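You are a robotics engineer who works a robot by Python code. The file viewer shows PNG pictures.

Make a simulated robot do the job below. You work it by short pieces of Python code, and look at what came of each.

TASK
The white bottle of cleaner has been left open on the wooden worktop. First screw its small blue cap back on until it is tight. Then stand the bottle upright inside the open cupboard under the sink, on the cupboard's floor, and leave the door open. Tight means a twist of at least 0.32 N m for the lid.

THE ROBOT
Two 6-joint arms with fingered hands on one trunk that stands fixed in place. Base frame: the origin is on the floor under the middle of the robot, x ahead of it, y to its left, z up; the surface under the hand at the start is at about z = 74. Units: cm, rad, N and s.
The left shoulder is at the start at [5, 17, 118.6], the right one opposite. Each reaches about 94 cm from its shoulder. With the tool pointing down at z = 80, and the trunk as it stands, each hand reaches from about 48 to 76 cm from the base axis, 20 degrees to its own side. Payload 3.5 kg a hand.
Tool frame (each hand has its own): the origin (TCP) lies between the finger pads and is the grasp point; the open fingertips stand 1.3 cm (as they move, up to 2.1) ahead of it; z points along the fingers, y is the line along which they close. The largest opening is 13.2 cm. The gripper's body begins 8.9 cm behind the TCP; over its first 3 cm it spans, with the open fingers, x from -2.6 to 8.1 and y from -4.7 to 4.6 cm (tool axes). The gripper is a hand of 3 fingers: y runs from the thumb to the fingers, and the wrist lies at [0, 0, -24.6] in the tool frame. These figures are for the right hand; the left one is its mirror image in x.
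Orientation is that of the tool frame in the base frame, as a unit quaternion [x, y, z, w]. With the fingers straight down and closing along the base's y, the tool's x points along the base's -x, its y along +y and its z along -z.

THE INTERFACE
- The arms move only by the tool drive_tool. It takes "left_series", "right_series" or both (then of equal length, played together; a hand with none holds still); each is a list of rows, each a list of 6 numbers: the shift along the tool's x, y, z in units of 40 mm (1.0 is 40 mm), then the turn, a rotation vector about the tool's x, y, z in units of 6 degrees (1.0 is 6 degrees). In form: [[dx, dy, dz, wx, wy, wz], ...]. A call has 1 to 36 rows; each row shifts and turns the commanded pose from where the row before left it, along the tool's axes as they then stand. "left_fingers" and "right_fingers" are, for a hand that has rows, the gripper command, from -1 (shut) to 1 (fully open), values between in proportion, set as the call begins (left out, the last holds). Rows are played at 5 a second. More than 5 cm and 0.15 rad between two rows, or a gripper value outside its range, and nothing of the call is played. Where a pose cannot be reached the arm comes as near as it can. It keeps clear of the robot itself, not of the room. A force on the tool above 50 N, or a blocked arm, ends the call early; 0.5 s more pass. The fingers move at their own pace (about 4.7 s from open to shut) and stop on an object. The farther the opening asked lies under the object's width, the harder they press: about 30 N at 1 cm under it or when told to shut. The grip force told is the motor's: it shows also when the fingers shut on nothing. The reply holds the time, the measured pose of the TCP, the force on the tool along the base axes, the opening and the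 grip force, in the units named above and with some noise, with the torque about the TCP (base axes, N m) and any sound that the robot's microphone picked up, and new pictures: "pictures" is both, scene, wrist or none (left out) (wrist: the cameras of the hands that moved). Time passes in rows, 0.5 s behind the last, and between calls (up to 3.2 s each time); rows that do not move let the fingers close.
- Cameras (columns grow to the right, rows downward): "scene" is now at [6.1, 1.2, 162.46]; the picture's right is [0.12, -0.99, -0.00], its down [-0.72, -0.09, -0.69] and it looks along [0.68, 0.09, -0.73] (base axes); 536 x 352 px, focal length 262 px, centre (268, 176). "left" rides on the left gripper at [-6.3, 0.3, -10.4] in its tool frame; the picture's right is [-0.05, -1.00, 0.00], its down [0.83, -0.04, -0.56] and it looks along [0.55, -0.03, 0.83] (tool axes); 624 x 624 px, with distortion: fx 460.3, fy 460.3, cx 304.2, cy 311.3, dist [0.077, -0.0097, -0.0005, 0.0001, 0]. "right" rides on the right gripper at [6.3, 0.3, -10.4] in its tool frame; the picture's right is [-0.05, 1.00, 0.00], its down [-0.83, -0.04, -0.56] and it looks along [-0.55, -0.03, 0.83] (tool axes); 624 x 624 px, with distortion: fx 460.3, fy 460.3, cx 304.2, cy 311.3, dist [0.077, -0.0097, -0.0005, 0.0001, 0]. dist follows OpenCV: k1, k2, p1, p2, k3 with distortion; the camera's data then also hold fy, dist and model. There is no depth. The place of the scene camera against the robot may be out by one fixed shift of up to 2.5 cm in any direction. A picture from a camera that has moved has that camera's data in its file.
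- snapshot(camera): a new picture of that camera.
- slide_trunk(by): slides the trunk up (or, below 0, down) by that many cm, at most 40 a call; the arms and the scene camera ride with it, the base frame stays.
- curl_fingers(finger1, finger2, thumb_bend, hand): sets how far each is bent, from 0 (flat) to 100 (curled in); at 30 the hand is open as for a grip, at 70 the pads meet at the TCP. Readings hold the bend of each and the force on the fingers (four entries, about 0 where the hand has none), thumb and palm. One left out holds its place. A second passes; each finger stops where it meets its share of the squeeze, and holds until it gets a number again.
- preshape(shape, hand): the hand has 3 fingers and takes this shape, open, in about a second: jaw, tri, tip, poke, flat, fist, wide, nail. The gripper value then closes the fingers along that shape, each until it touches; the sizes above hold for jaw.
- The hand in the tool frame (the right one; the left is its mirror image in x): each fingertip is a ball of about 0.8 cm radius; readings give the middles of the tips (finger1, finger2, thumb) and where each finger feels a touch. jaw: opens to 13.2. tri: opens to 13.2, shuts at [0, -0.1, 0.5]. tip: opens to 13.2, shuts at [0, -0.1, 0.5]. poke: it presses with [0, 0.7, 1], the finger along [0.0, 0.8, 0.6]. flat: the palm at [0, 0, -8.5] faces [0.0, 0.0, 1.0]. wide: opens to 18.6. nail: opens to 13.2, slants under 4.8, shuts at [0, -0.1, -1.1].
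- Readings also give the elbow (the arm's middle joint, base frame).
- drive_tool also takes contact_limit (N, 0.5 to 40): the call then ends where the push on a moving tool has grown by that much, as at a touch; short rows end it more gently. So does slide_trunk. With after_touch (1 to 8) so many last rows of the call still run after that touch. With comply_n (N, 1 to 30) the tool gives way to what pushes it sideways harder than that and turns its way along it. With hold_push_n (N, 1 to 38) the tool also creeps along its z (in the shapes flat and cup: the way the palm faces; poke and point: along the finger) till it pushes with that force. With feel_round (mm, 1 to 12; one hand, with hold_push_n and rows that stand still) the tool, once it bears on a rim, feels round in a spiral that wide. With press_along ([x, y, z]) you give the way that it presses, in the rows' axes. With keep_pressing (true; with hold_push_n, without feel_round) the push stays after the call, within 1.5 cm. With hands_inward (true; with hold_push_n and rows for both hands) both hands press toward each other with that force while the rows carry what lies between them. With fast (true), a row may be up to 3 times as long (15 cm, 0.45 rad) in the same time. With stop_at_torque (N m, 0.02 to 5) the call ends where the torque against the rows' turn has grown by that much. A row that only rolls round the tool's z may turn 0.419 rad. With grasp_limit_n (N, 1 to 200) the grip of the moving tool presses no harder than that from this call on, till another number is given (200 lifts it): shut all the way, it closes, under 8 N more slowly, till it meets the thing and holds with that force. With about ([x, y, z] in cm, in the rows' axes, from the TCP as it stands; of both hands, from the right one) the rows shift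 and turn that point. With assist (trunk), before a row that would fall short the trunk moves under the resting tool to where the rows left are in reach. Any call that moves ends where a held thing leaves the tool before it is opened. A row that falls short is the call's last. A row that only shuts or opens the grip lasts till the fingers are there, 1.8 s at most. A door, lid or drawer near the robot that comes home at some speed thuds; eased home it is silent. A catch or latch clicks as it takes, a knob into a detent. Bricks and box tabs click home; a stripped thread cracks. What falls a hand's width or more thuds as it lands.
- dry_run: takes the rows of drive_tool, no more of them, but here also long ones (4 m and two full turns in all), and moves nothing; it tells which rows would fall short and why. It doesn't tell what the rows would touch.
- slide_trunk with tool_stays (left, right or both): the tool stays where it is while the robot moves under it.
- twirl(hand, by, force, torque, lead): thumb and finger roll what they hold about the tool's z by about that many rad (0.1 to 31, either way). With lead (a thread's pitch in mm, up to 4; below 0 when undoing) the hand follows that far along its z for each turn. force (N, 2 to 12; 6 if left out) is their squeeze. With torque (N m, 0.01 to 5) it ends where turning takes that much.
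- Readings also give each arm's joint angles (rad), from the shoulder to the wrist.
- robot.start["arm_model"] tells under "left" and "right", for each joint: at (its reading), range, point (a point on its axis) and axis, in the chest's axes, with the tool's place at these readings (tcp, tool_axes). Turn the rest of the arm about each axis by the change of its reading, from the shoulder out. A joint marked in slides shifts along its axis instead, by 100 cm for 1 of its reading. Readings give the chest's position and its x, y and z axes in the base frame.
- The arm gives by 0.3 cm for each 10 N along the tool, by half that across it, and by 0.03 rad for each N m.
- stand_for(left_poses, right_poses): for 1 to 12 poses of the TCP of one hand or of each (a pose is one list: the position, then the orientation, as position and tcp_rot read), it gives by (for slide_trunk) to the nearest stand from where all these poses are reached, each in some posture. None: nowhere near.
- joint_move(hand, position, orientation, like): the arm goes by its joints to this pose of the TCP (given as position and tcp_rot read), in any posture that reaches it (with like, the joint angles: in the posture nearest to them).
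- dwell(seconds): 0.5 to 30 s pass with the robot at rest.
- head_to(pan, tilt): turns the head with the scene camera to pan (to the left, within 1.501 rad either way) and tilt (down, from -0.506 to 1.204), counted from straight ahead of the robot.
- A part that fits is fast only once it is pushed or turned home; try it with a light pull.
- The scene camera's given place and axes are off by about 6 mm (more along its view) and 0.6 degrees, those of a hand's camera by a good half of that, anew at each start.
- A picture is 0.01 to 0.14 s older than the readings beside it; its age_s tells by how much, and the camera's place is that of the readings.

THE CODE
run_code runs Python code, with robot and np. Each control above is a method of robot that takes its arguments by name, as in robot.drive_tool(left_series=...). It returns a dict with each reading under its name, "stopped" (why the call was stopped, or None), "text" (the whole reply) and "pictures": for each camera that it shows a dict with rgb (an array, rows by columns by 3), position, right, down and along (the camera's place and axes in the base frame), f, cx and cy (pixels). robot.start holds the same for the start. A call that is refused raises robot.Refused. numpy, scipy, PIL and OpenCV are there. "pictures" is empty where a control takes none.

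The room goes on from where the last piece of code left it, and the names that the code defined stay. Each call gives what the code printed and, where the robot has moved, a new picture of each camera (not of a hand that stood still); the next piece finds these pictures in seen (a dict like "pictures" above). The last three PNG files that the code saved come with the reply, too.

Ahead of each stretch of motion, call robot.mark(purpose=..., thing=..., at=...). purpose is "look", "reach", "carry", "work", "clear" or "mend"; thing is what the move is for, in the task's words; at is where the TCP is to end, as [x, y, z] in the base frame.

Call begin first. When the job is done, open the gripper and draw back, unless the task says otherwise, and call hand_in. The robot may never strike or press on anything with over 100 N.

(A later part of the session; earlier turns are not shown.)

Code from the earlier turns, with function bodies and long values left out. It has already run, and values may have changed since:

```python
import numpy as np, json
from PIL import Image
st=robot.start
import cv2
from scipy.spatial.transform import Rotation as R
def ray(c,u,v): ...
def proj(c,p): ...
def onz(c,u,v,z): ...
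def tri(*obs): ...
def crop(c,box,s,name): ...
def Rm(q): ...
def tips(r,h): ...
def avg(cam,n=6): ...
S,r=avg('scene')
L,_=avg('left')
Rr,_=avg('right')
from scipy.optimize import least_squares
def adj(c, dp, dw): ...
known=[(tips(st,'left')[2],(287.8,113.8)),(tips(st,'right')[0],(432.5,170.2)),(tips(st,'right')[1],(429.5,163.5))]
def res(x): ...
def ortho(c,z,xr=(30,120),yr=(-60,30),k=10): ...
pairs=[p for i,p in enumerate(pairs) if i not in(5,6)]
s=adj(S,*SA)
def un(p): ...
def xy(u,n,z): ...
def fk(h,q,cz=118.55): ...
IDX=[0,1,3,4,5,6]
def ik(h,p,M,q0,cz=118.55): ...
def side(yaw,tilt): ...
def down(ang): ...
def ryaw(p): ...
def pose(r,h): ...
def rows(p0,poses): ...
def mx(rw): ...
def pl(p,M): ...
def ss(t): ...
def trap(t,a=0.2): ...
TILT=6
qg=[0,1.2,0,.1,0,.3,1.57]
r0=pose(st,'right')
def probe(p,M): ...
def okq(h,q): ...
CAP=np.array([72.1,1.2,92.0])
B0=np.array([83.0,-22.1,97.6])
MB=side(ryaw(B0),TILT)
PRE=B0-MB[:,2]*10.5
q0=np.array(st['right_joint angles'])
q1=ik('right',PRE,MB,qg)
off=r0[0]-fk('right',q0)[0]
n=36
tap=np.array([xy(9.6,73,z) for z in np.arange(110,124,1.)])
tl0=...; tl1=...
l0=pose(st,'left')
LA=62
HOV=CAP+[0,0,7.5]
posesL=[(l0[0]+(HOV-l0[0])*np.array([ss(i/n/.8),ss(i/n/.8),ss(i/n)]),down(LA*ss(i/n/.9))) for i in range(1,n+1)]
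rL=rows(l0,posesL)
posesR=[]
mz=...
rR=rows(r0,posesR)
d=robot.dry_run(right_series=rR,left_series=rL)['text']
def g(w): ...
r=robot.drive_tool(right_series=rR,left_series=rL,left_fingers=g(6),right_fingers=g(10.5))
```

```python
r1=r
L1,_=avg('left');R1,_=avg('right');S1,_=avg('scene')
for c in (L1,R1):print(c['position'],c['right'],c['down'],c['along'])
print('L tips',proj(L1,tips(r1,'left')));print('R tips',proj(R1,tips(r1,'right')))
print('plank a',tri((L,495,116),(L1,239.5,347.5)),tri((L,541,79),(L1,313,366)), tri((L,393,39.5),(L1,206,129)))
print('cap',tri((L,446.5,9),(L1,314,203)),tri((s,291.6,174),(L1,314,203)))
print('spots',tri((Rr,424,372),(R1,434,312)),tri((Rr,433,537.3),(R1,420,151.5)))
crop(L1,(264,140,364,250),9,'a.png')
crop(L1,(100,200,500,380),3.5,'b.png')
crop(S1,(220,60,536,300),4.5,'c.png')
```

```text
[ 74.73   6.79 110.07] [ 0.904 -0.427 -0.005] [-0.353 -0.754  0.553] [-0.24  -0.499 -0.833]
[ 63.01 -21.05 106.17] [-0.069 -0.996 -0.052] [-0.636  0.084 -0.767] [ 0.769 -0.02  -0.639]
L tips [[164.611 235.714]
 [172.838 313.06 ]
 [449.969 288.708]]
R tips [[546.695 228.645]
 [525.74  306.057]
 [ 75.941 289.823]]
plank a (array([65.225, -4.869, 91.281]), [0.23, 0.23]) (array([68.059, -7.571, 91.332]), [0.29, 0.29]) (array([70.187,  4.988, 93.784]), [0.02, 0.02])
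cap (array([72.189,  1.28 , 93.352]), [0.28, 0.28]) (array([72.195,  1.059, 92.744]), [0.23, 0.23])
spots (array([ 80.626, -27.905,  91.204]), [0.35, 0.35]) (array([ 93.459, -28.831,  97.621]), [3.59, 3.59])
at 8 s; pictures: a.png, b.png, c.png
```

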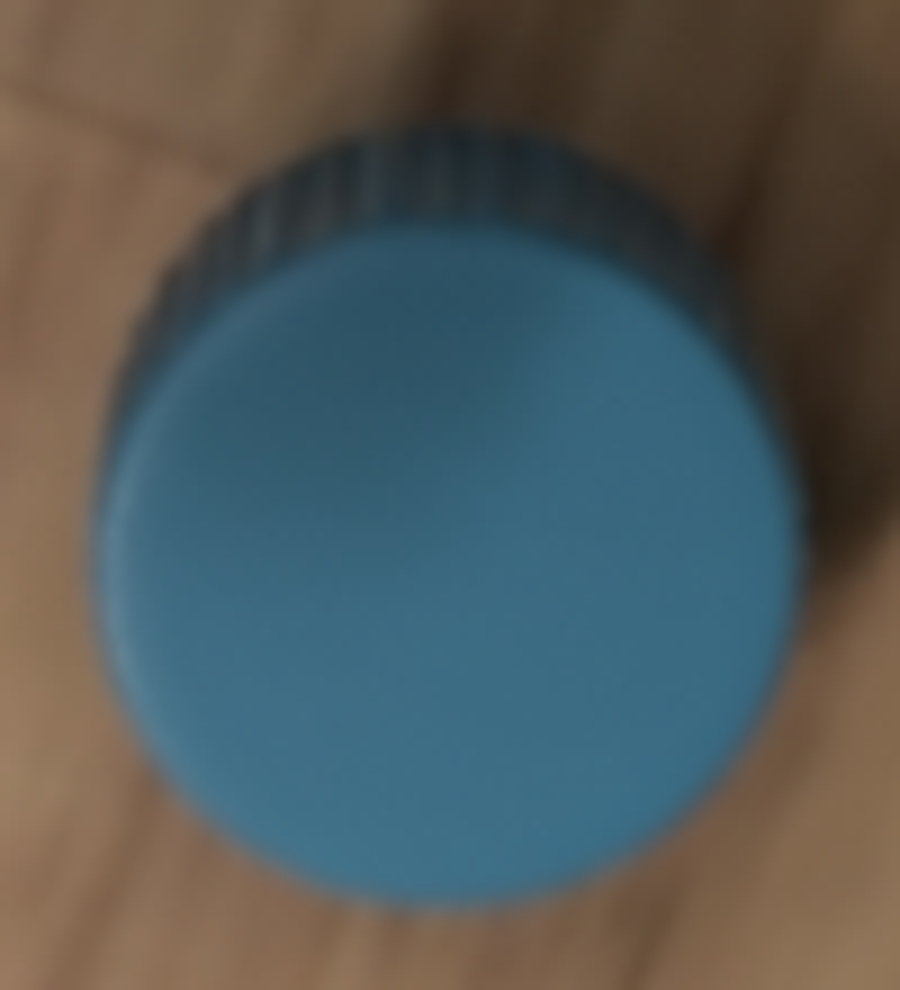

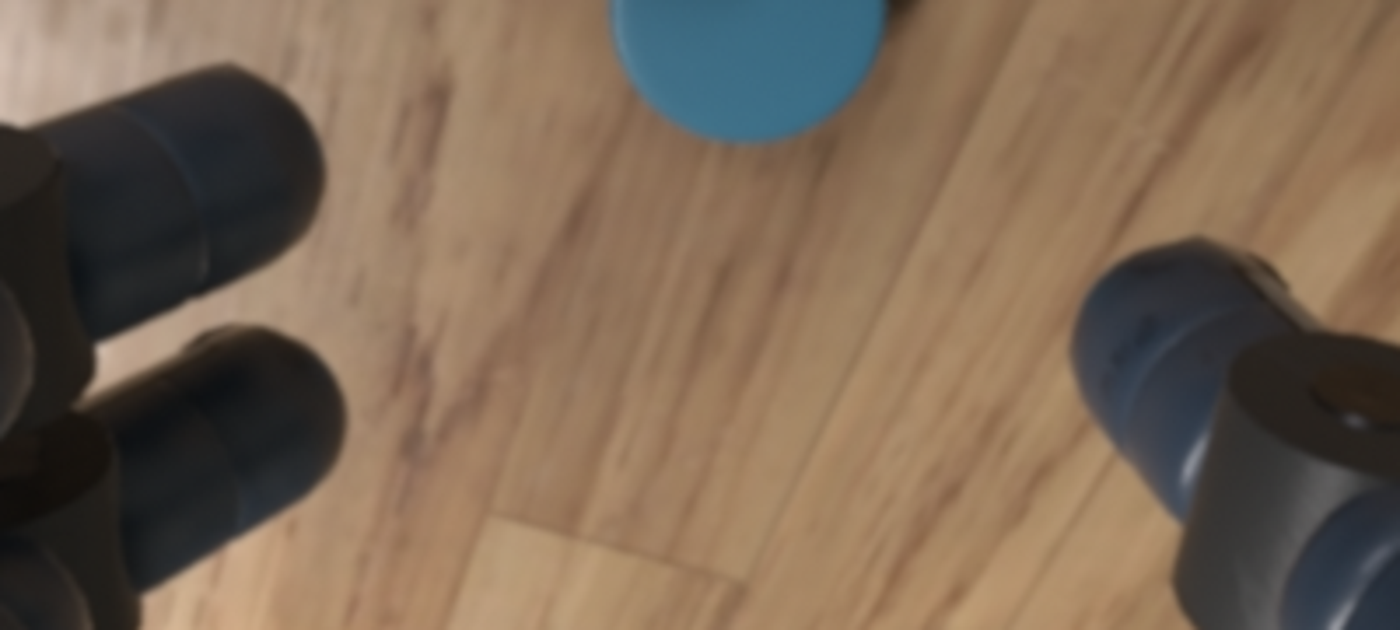

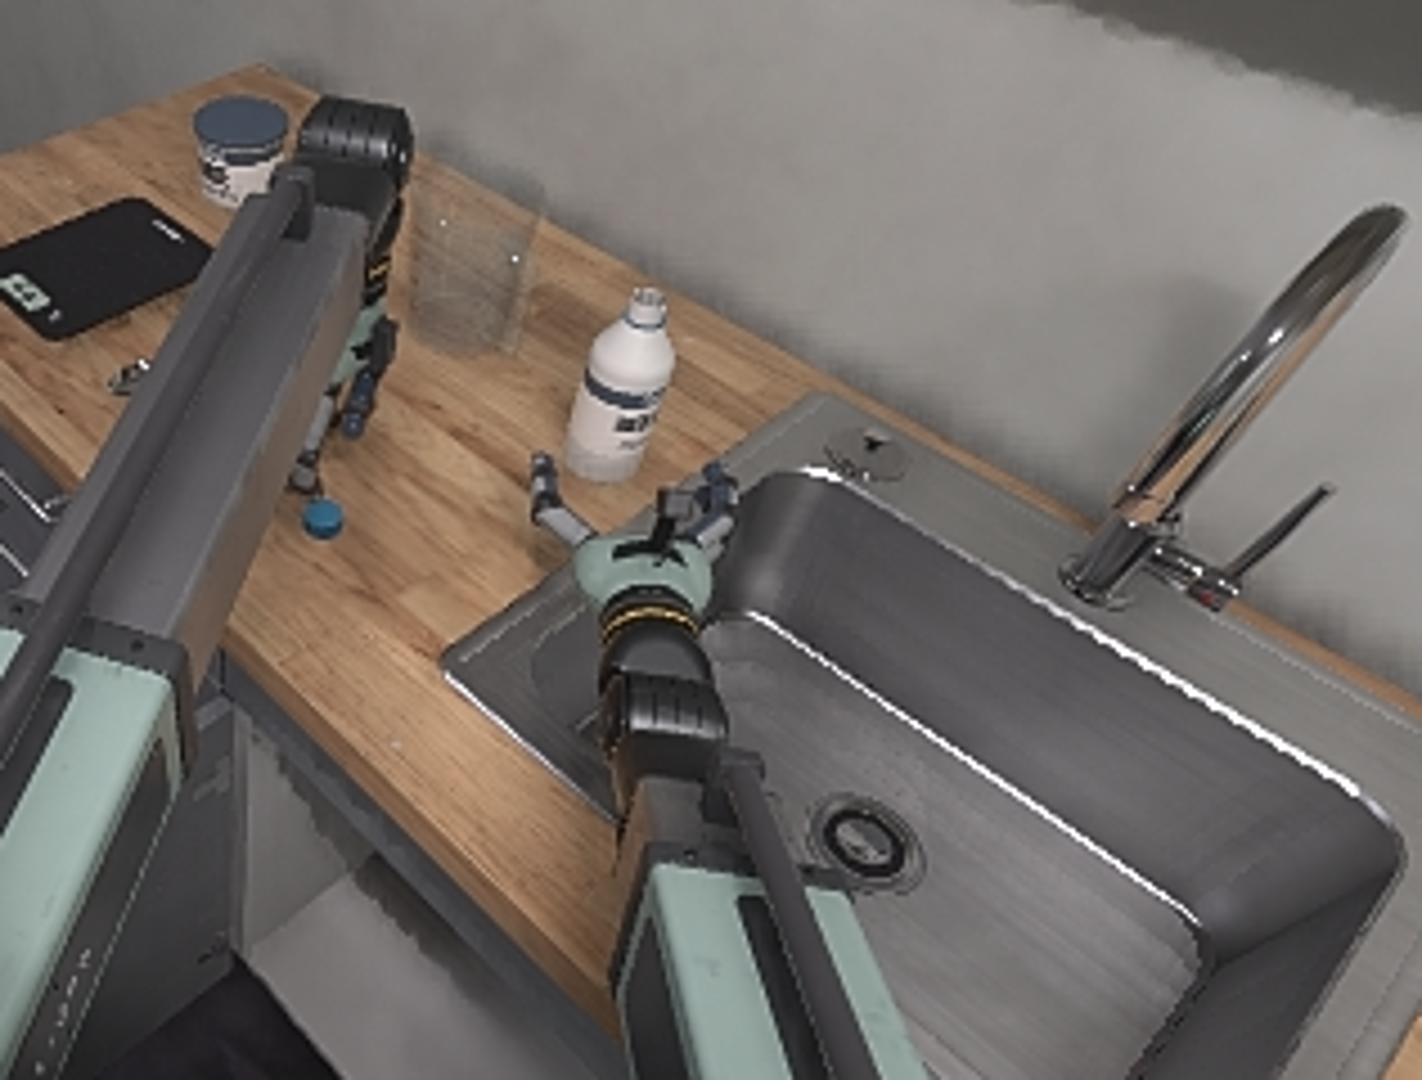

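```python
def hp(im,s1=1.2,s2=8):
    g_=cv2.cvtColor(im,cv2.COLOR_RGB2GRAY).astype(np.float32);return cv2.GaussianBlur(g_,(0,0),s1)-cv2.GaussianBlur(g_,(0,0),s2)
def wood(im):
    a=im.astype(int);return (a[...,0]-a[...,2]>30)&(a[...,0]>70)&(a[...,0]>1.3*a[...,2])
def matches(c1,c2,z,xr,yr,k=15,w=36,sr=16,th=.72,s1=1.2):
    A=ortho(c1,z,xr,yr,k);B=ortho(c2,z,xr,yr,k);m=wood(A)&wood(B);a=hp(A,s1);b=hp(B,s1);out=[]
    for i in range(w+sr,A.shape[0]-w-sr,w):
        for j in range(w+sr,A.shape[1]-w-sr,w):
            if m[i-w-6:i+w+6,j-w-6:j+w+6].mean()<.998: continue
            cc=cv2.matchTemplate(b[i-w-sr:i+w+sr,j-w-sr:j+w+sr],a[i-w:i+w,j-w:j+w],cv2.TM_CCOEFF_NORMED)
            _,v,_,(dj,di)=cv2.minMaxLoc(cc)
            if v<th or min(di,dj)==0 or max(di,dj)==2*sr: continue
            p=np.array([xr[1]-i/k,yr[1]-j/k,z]);q=p-np.array([di-sr,dj-sr,0])/k
            out.append((proj(c1,p),proj(c2,q),p,q-p,v))
    return out
mL=matches(L,L1,91.2,(54,76),(-16,16));mR=matches(Rr,R1,91.2,(66,106),(-42,-6),th=.6);mLR=matches(L1,R1,91.2,(62,92),(-24,6),th=.5)
for nm,m in (('L',mL),('R',mR),('LR',mLR)):
    print(nm,len(m))
    for a in m:print('  ',a[2][:2],a[3][:2],round(a[4],2))
print(fk('left',r1['left_joint angles'])[0],fk('right',r1['right_joint angles'])[0])
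crop(R1,(0,180,624,400),2.5,'a.png')
crop(R1,(190,0,430,340),3.5,'b.png')
```

```text
L 4
   [67.733 -4.267] [ 0.267 -0.533] 0.99
   [67.733 -6.667] [ 0.267 -0.533] 0.99
   [67.733 -9.067] [ 0.2   -0.533] 0.98
   [65.333 -6.667] [ 0.267 -0.533] 0.99
R 0
LR 0
[71.995  1.205 99.819] [ 72.57  -21.332  98.925]
at 8 s; pictures: a.png, b.png
```

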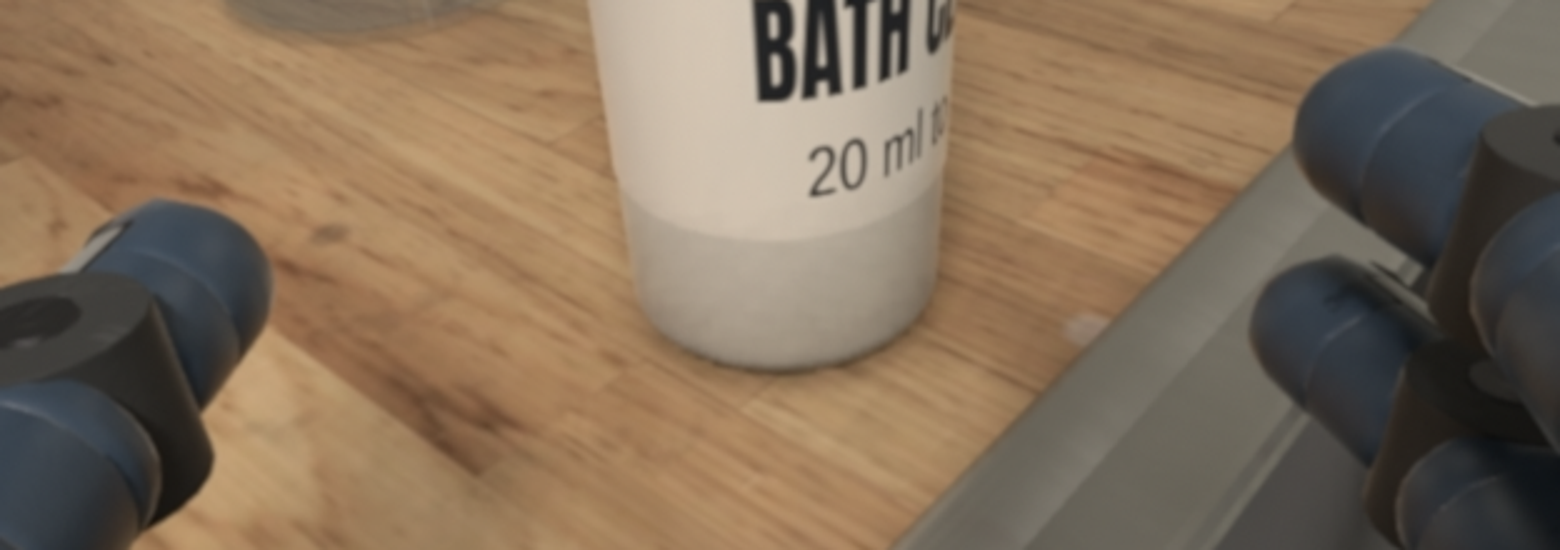

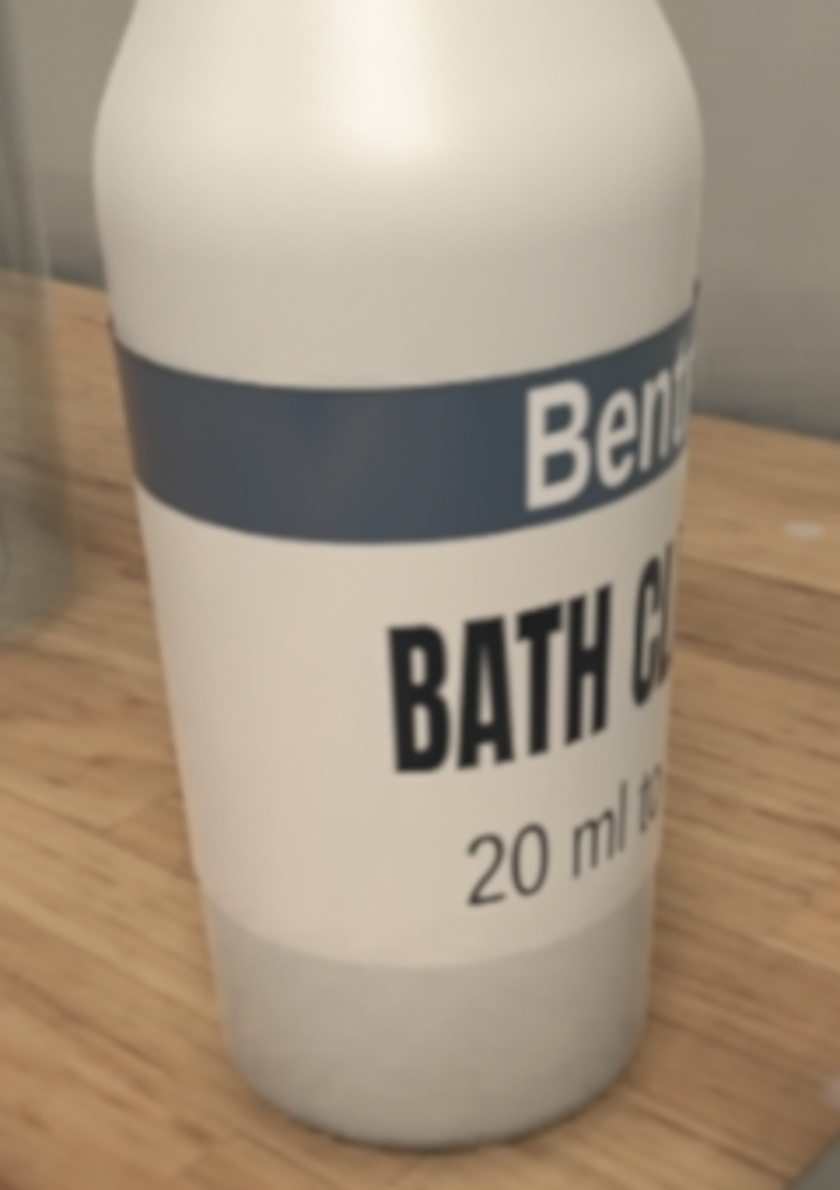

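```python
mL=matches(L,L1,91.2,(54,78),(-18,18),w=18,th=.85);mR=matches(Rr,R1,91.2,(66,108),(-44,-4),w=20,th=.75,s1=2);mLR=matches(L1,R1,91.2,(62,92),(-24,6),w=16,th=.7,s1=1.8)
for nm,m in (('L',mL),('R',mR),('LR',mLR)):
    print(nm,len(m))
    for a in m:print('  ',a[2][:2],a[3][:2],round(a[4],2))
```

```text
L 52
   [70.933 -8.267] [ 0.2   -0.533] 0.86
   [70.933 -9.467] [ 0.2   -0.533] 0.88
   [69.733  6.133] [ 0.267 -0.6  ] 0.96
   [69.733  4.933] [ 0.267 -0.6  ] 0.98
   [69.733 -3.467] [ 0.2 -0.6] 0.98
   [69.733 -4.667] [ 0.267 -0.533] 0.96
   [69.733 -5.867] [ 0.2   -0.533] 0.95
   [69.733 -7.067] [ 0.2   -0.533] 0.98
   [69.733 -8.267] [ 0.2   -0.533] 0.99
   [69.733 -9.467] [ 0.2   -0.533] 0.99
   [ 69.733 -10.667] [ 0.2   -0.533] 0.9
   [68.533  6.133] [ 0.267 -0.6  ] 0.96
   [68.533  4.933] [ 0.267 -0.6  ] 0.97
   [68.533  3.733] [ 0.2   -0.667] 0.98
   [68.533  2.533] [ 0.267 -0.533] 0.99
   [68.533  1.333] [ 0.267 -0.533] 0.98
   [68.533  0.133] [ 0.2 -0.6] 0.98
   [68.533 -1.067] [ 0.267 -0.533] 0.99
   [68.533 -2.267] [ 0.2 -0.6] 0.99
   [68.533 -3.467] [ 0.2 -0.6] 0.99
   [68.533 -4.667] [ 0.267 -0.533] 0.98
   [68.533 -5.867] [ 0.267 -0.533] 0.97
   [68.533 -7.067] [ 0.267 -0.533] 0.98
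   [68.533 -8.267] [ 0.267 -0.533] 0.98
   [68.533 -9.467] [ 0.2   -0.533] 0.99
   [ 68.533 -10.667] [ 0.2   -0.533] 0.99
   [67.333 -2.267] [ 0.267 -0.533] 0.99
   [67.333 -3.467] [ 0.267 -0.533] 0.99
   [67.333 -4.667] [ 0.267 -0.533] 1.0
   [67.333 -5.867] [ 0.267 -0.533] 0.99
   [67.333 -7.067] [ 0.267 -0.533] 0.99
   [67.333 -8.267] [ 0.267 -0.533] 0.99
   [67.333 -9.467] [ 0.333 -0.467] 0.99
   [ 67.333 -10.667] [ 0.2   -0.533] 0.98
   [66.133 -2.267] [ 0.267 -0.533] 0.97
   [66.133 -3.467] [ 0.267 -0.533] 0.98
   [66.133 -4.667] [ 0.267 -0.533] 1.0
   [66.133 -5.867] [ 0.267 -0.533] 1.0
   [66.133 -7.067] [ 0.267 -0.533] 1.0
   [66.133 -8.267] [ 0.267 -0.533] 0.99
   [66.133 -9.467] [ 0.267 -0.533] 0.99
   [ 66.133 -10.667] [ 0.267 -0.533] 0.99
   [64.933 -5.867] [ 0.267 -0.533] 1.0
   [64.933 -7.067] [ 0.267 -0.533] 1.0
   [64.933 -8.267] [ 0.267 -0.533] 0.99
   [64.933 -9.467] [ 0.267 -0.533] 1.0
   [63.733 -5.867] [ 0.267 -0.533] 0.99
   [63.733 -7.067] [ 0.267 -0.533] 0.99
   [63.733 -8.267] [ 0.267 -0.533] 0.99
   [62.533 -5.867] [ 0.267 -0.533] 0.99
   [62.533 -7.067] [ 0.267 -0.533] 0.99
   [61.333 -5.867] [ 0.267 -0.533] 0.99
R 14
   [ 90.933 -34.4  ] [-1.   0.2] 0.91
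   [ 85.6 -14.4] [-0.933 -0.267] 0.93
   [ 85.6   -29.067] [-1.    -0.067] 0.99
   [ 84.267 -27.733] [-1.    -0.133] 0.98
   [ 82.933 -15.733] [-0.933 -0.333] 0.97
   [ 81.6   -15.733] [-0.867 -0.267] 0.96
   [ 80.267 -17.067] [-0.867 -0.267] 0.95
   [ 78.933 -17.067] [-0.867 -0.267] 0.84
   [ 78.933 -18.4  ] [-0.867 -0.267] 0.89
   [ 77.6 -18.4] [-0.8   -0.267] 0.89
   [ 77.6   -19.733] [-0.8 -0.2] 0.9
   [ 77.6   -21.067] [-0.8 -0.2] 0.93
   [ 76.267 -18.4  ] [-0.733 -0.2  ] 0.91
   [ 76.267 -19.733] [-0.8   -0.267] 0.92
LR 8
   [ 74.933 -18.533] [ 0.    -0.133] 0.93
   [ 74.933 -19.6  ] [ 0.  -0.2] 0.95
   [ 73.867 -15.333] [0. 0.] 0.96
   [ 73.867 -16.4  ] [-0.133 -0.133] 0.98
   [ 73.867 -17.467] [-0.067 -0.133] 0.98
   [ 73.867 -18.533] [-0.067 -0.2  ] 0.99
   [ 72.8   -14.267] [-0.067 -0.067] 0.98
   [ 71.733 -14.267] [-0.067  0.   ] 0.98
at 8 s; pictures: none, as the robot has not moved
```

```python
def adjc(c,e,dp=np.zeros(3)):
    M=np.stack([c['right'],c['down'],c['along']],1);return adj(c,M@e[:3]+dp,e[3:6])
kn=[('L1',tips(r1,'left'),[(163.4,250),(172.9,318.6),(437,298.6)]),('R1',tips(r1,'right'),[(556.8,236.8),(532.8,314),(72.8,296)])]
def cams(x):
    return dict(S=adj(S,x[:3],x[3:6]),L=adjc(L,x[6:12],x[19:22]),L1=adjc(L1,x[6:12],x[22:25]),R=adjc(Rr,x[12:18],x[25:28]),R1=adjc(R1,x[12:18],x[28:31]))
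def res2(x):
    C=cams(x);zt=x[18]
    o=[x[:3]/1.5,x[3:6]/0.007,x[6:9]/0.25,x[9:12]/0.004,x[12:15]/0.25,x[15:18]/0.004,x[19:31]/0.08]
    for p,uv in known:o.append((proj(C['S'],p)-uv)/1.0)
    for k,ps,uv in kn:o.append(((proj(C[k],ps)-uv)/7).ravel())
    for k,a,b,z in pairs:
        c=C[k];p,_=tri((C['S'],*a),(c,*b))
        o+= [(proj(C['S'],p)-a)/0.5,(proj(c,p)-b)/1.5]
        if z is not None:o.append([(p[2]-zt)/0.3])
    for (a,b,m) in (('L','L1',mL[::2]),('R','R1',mR),('L1','R1',mLR)):
        for e in m:o.append((onz(C[a],*e[0],zt)-onz(C[b],*e[1],zt))[:2]/0.06)
    return np.concatenate(o)
x0=np.zeros(31);x0[18]=91
so=least_squares(res2,x0);x=so.x;print(x,so.cost,np.sqrt(np.diag(np.linalg.inv(so.jac.T@so.jac))))
C=cams(x);zt=x[18];EL=x[6:12].copy();ER=x[12:18].copy();SA=(x[:3].copy(),x[3:6].copy())
for k,ps,uv in kn:print(proj(C[k],ps)-uv)
top=[(264+a/9,140+b/9) for a,b in [(92,570),(805,560),(440,912),(440,222),(190,805),(700,805),(690,318),(195,322)]]
bot=[(264+a/9,140+b/9) for a,b in [(435,122),(290,155),(600,165),(180,260),(700,255)]]
def rc(v):
    return [np.linalg.norm(onz(C['L1'],*p,zt+v[3])[:2]-v[:2])-v[2] for p in top]+[np.linalg.norm(onz(C['L1'],*p,zt)[:2]-v[:2])-v[2] for p in bot]
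so=least_squares(rc,[72,1,1.6,1.7]);print('cap',so.x,so.fun);capfit=so.x
sil=[('R1',(190+a/3.5,b/3.5)) for a,b in [(112,330),(135,490),(170,700),(205,890),(698,310),(686,440),(668,700),(655,870)]]+[('R',(420+a/5,340+b/5)) for a,b in [(160,350),(245,545),(285,650),(480,243),(610,478),(655,555)]]
def rb(v):
    o=[]
    for k,p in sil:
        a,d=ray(C[k],*p);d=d[:2]/np.linalg.norm(d[:2]);e=v[:2]-a[:2];o.append(abs(e[0]*d[1]-e[1]*d[0])-v[2])
    return o
so=least_squares(rb,[83,-22,3]);print('bottle',so.x,so.fun);bfit=so.x
a,d=ray(C['R'],551,545.3);t=((bfit[:2]-a[:2])@d[:2])/(d[:2]@d[:2]);print('top',a+t*d)
for uv in [(217,45),(222,95),(228,140)]:
    a,d=ray(C['R1'],*uv);t=((bfit[:2]-a[:2])@d[:2])/(d[:2]@d[:2]);print('side',a+t*d)
```

```text
[-0.253  0.336 -1.779  0.002  0.002  0.007  0.083 -0.219 -0.452  0.001  0.003  0.001 -0.09  -0.198  0.274  0.001  0.001 -0.004 91.116  0.02  -0.019  0.02
  0.     0.028  0.006  0.005 -0.009 -0.043 -0.007  0.001  0.007] 24.39533151131655 [0.391 0.423 0.347 0.005 0.005 0.005 0.104 0.113 0.121 0.003 0.003 0.003 0.09  0.079 0.128 0.002 0.002 0.003 0.092 0.071 0.071 0.075 0.071 0.068 0.071 0.072
 0.075 0.075 0.073 0.074 0.07 ]
[[ 2.187 -1.778]
 [ 0.348  3.089]
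 [ 3.286 -0.316]]
[[-1.143 -0.403]
 [ 0.249  0.633]
 [ 0.892  0.448]]
cap [72.474  1.005  1.568  1.511] [-0.004  0.021  0.006  0.005 -0.011  0.005 -0.01   0.014  0.011  0.026 -0.009 -0.022 -0.03 ]
bottle [ 82.861 -22.106   3.181] [ 0.036  0.06   0.034 -0.044  0.043  0.014  0.015 -0.007  0.117 -0.089 -0.088 -0.005 -0.051 -0.034]
top [ 82.906 -22.202 107.897]
side [ 82.541 -19.004 102.845]
side [ 82.513 -18.904 101.238]
side [ 82.502 -18.862  99.576]
at 8 s; pictures: none, as the robot has not moved
```

```python
from scipy.spatial.transform import Slerp
def line(a,b,n,prof=ss):
    sl=Slerp([0,1],R.from_matrix([a[1],b[1]]))
    return [(a[0]+(np.array(b[0])-a[0])*float(prof(i/n)),sl(float(prof(i/n))).as_matrix()) for i in range(1,n+1)]
def show(r,hs=('left','right')):
    print('t',r['t'],'stopped:',r['stopped'])
    skip=('shape','elbow','chest axes','head pan')
    for ln in r['text'].split('\n')[1:]:
        if any(k in ln for k in skip):continue
        if (ln.startswith('left') and 'left' not in hs) or (ln.startswith('right') and 'right' not in hs):continue
        print(' ',ln)
BG=np.array([82.86,-22.1,97.8])-MB[:,2]*0.2
ML=down(LA)
CG=np.array([72.45,1.0,93.1])-ML[:,1]*0.12
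cl=(pose(r1,'left')[0],ML);cr=(pose(r1,'right')[0],MB)
rL=rows(cl,line(cl,(CG,ML),10));rR=rows(cr,line(cr,(BG,MB),10))
print(robot.dry_run(right_series=rR,left_series=rL+[[0,0,.25,0,0,0]])['text'])
robot.mark(purpose='reach',thing='white bottle of cleaner and its small blue cap',at=BG.tolist())
r=robot.drive_tool(right_series=rR,left_series=rL,left_fingers=g(4.6));show(r);r2=r
```

```text
Traceback (most recent call last):
  File "code18", line 18, in <module>
    print(robot.dry_run(right_series=rR,left_series=rL+[[0,0,.25,0,0,0]])['text'])
          ~~~~~~~~~~~~~^^^^^^^^^^^^^^^^^^^^^^^^^^^^^^^^^^^^^^^^^^^^^^^^^^
Refused: give rows for one hand, or as many for the one as for the other
at 8 s; pictures: none, as the robot has not moved
```

```python
Z=[0,0,0,0,0,0]
d=robot.dry_run(right_series=rR+[Z],left_series=rL+[[0,0,.25,0,0,0]])['text'];print(d)
if 'every row' in d:
    robot.mark(purpose='reach',thing='white bottle of cleaner and its small blue cap',at=BG.tolist())
    r=robot.drive_tool(right_series=rR,left_series=rL,left_fingers=g(4.6));show(r);r2=r
```

```text
every row is in reach
left fingertips at the last pose, as now bent (base frame): [[69.8, 3.8, 91.6], [68.7, 1.7, 91.6], [76.0, -0.8, 91.6]]
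right fingertips at the last pose, as now bent (base frame): [[82.8, -28.2, 98.9], [82.6, -28.2, 96.6], [83.5, -15.9, 97.8]]
t 10.6 stopped: None
  left_position: [72.48, 1.01, 93.14]
  left_tcp_rot: [-0.513, 0.858, 0.002, -0.002]
  left_force: [0.1, -0.2, 0.2]
  left_torque: [0.01, 0.01, 0.03]
  left_grip_width: 4.53
  left_grip_force: 0.1
  left_bend: [56.0, 56.0, 57.0]
  left_finger forces: [0.0, 0.1, 0.0, 0.0, 0.0, 0.0]
  left_fingertips: [[-1.17, 3.15, 0.53], [1.31, 3.08, 0.48], [0.01, -3.2, 0.42]]
  left_joint angles: [-0.234, 1.559, 0.0, 0.274, 0.0, -1.562, 2.882]
  right_position: [82.69, -22.13, 97.94]
  right_tcp_rot: [0.744, -0.023, 0.667, 0.021]
  right_force: [0.5, -1.0, 0.2]
  right_torque: [0.0, 0.0, -0.03]
  right_grip_width: 10.39
  right_grip_force: 0.1
  right_bend: [38.0, 38.0, 39.0]
  right_finger forces: [0.1, 0.0, 0.0, 0.0, 0.0, 0.0]
  right_fingertips: [[1.14, 6.04, 0.48], [-1.18, 6.05, 0.52], [0.02, -6.22, 0.5]]
  right_joint angles: [0.066, 1.244, 0.0, 0.143, -0.012, 0.22, 1.583]
  left joints allow a turn about the tool's z of: [5.76, 0.0]
  right joints allow a turn about the tool's z of: [1.396, -4.538]
  trunk travel left (down, up): [-67.1, 3.9]
  chest position: [0.05, -0.01, 118.55]
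at 11 s; pictures: scene, right, left
```

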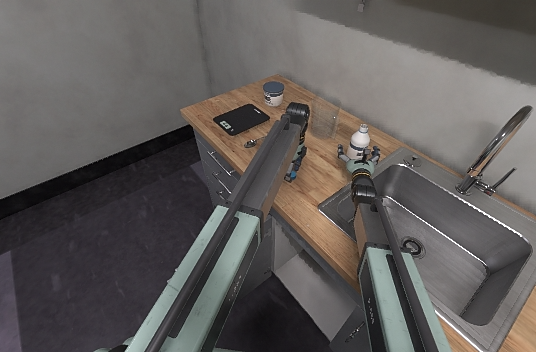

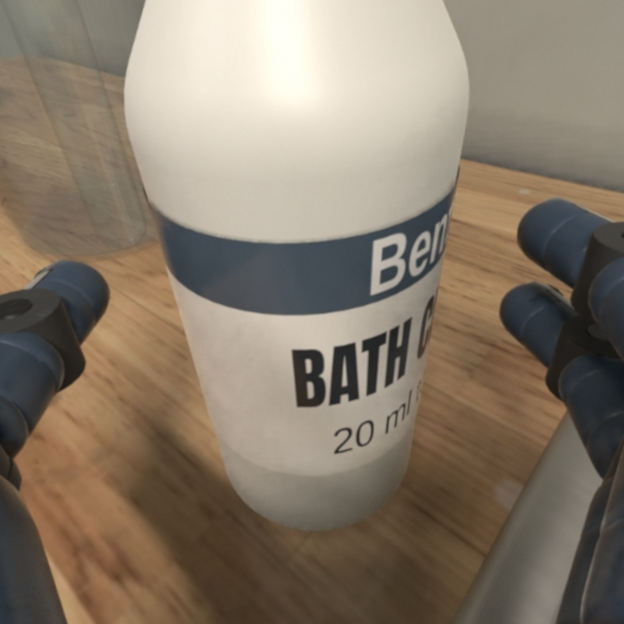

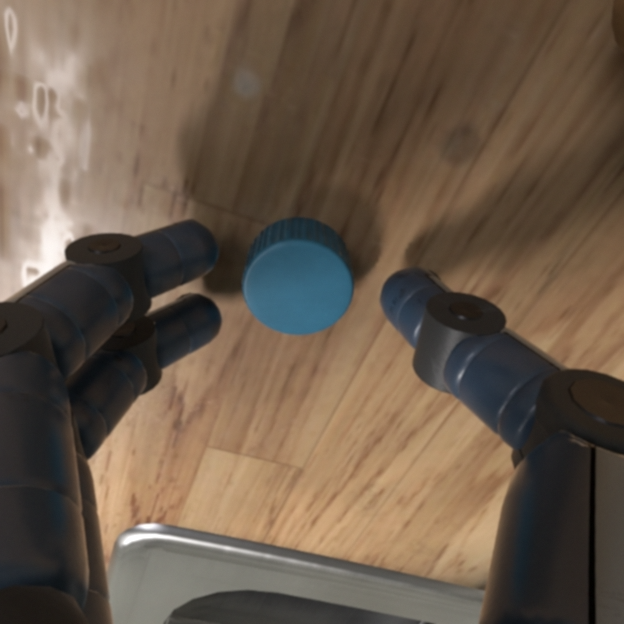

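```python
L2,_=avg('left');R2,_=avg('right')
robot.mark(purpose='reach',thing='small blue cap',at=[72.5,1.0,92.4])
r=robot.drive_tool(left_series=[[0,0,.06,0,0,0],[0,0,.05,0,0,0],[0,0,.04,0,0,0],[0,0,.025,0,0,0]],contact_limit=2.5);show(r,('left',))
```

```text
t 11.7 stopped: None
  left_position: [72.51, 0.96, 92.43]
  left_tcp_rot: [-0.513, 0.858, 0.002, -0.002]
  left_force: [-0.1, 1.3, 2.2]
  left_torque: [-0.01, -0.01, -0.01]
  left_grip_width: 4.53
  left_grip_force: 0.0
  left_bend: [56.0, 56.0, 57.0]
  left_finger forces: [0.3, 0.5, 0.0, 0.0, 1.4, 0.0]
  left_fingertips: [[-1.17, 3.15, 0.53], [1.31, 3.08, 0.48], [0.01, -3.2, 0.42]]
  left_touch: [[-1.11, 3.17, 1.39], [1.16, 3.08, 1.42], [0.04, -3.57, 1.43]]
  left_joint angles: [-0.232, 1.55, 0.0, 0.274, -0.002, -1.553, 2.88]
  left joints allow a turn about the tool's z of: [5.76, 0.0]
  trunk travel left (down, up): [-67.1, 3.9]
  chest position: [0.03, -0.0, 118.56]
at 12 s; pictures: scene, left
```

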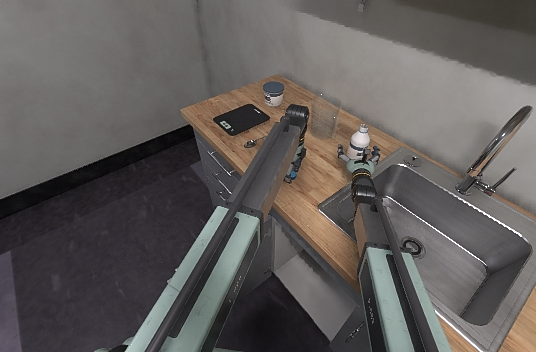

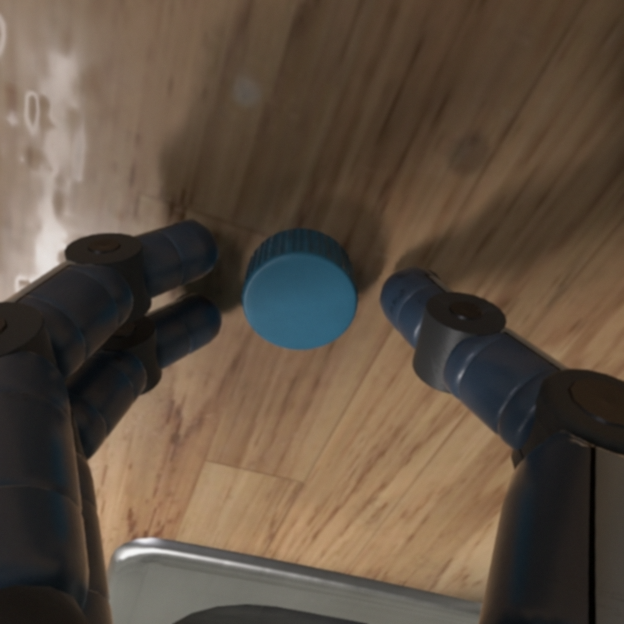

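```python
L3,_=avg('left')
robot.mark(purpose='reach',thing='small blue cap and white bottle of cleaner',at=[72.5,1.0,92.5])
r=robot.drive_tool(left_series=[[0,0,-.015,0,0,0]]+[Z]*6,right_series=[Z]*7,left_fingers=-1,right_fingers=-1,grasp_limit_n=12);show(r);r4=r
```

```text
t 16.7 stopped: None
  left_position: [72.51, 0.93, 92.4]
  left_tcp_rot: [-0.513, 0.858, 0.001, -0.001]
  left_force: [-0.1, -0.9, 2.5]
  left_mean force: [0.11, -0.73, 2.04]
  left_torque: [0.0, -0.01, -0.02]
  left_grip_width: 2.42
  left_grip_force: 12.4
  left_bend: [63.0, 64.0, 62.0]
  left_finger forces: [6.5, 6.0, 0.0, 0.0, 13.6, 0.0]
  left_fingertips: [[-1.21, 1.96, 0.5], [1.26, 1.92, 0.4], [-0.01, -2.05, 0.51]]
  left_touch: [[-0.86, 1.48, 0.53], [0.91, 1.4, 0.52], [0.09, -1.59, 0.45]]
  left_joint angles: [-0.232, 1.55, 0.0, 0.274, 0.0, -1.552, 2.88]
  right_position: [82.68, -22.15, 97.95]
  right_tcp_rot: [0.743, -0.023, 0.668, 0.021]
  right_force: [-0.7, 0.1, 0.2]
  right_mean force: [0.22, 0.33, -0.13]
  right_torque: [0.0, 0.03, 0.02]
  right_grip_width: 5.01
  right_grip_force: 11.9
  right_bend: [63.0, 63.0, 45.0]
  right_finger forces: [7.5, 7.5, 0.1, 0.0, 15.0, 0.0]
  right_fingertips: [[1.18, 1.91, 0.57], [-1.21, 1.97, 0.57], [-0.05, -5.43, 0.42]]
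  right_touch: [[1.07, 1.46, 0.34], [-1.06, 1.39, 0.56], [-0.05, -4.94, -0.26]]
  right_joint angles: [0.066, 1.244, 0.0, 0.143, -0.012, 0.22, 1.581]
  left joints allow a turn about the tool's z of: [5.76, 0.0]
  right joints allow a turn about the tool's z of: [1.396, -4.538]
  trunk travel left (down, up): [-67.1, 3.9]
  chest position: [0.04, -0.01, 118.55]
at 17 s; pictures: scene, right, left
```

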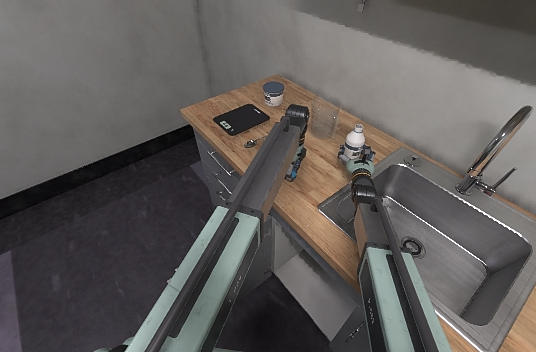

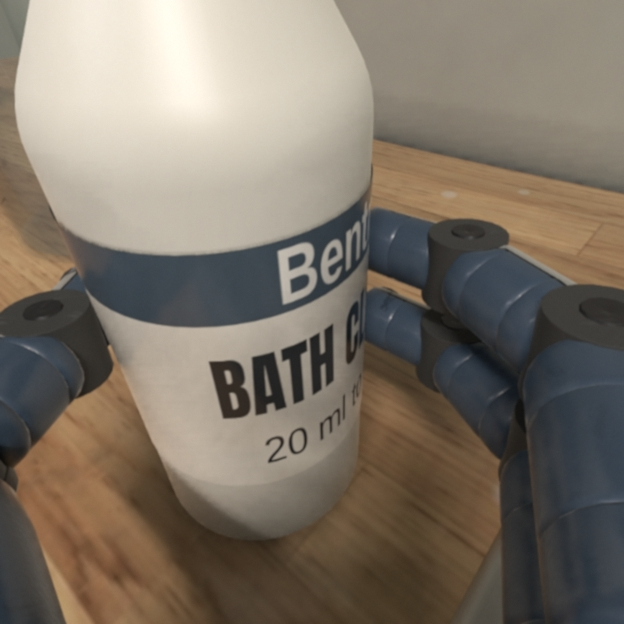

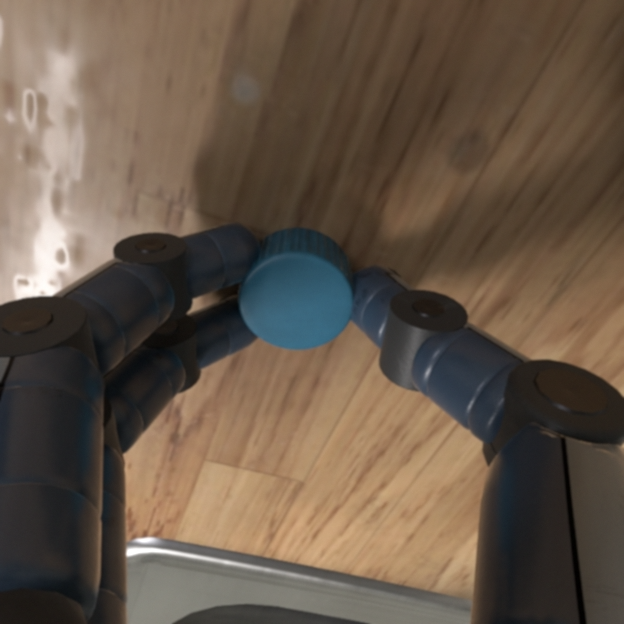

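```python
L4,_=avg('left');R4,_=avg('right');S4,_=avg('scene')
def gam(c,gm=0.6):
    o=dict(c);o['rgb']=(255*(c['rgb']/255.)**gm).astype(np.uint8);return o
def pair(cs,box,s,name):
    ims=[Image.fromarray(c['rgb']).crop(box).resize((int((box[2]-box[0])*s),int((box[3]-box[1])*s)),Image.BICUBIC) for c in cs]
    Image.fromarray(np.concatenate([np.array(i) for i in ims],1)).save(name)
pair([gam(L3),gam(L4)],(225,215,375,365),6,'a.png')
pair([R2,R4],(0,0,624,624),1.5,'b.png')
pair([S1,S4],(330,110,390,190),12,'c.png')
```

```text
at 17 s; pictures: a.png, b.png, c.png
```

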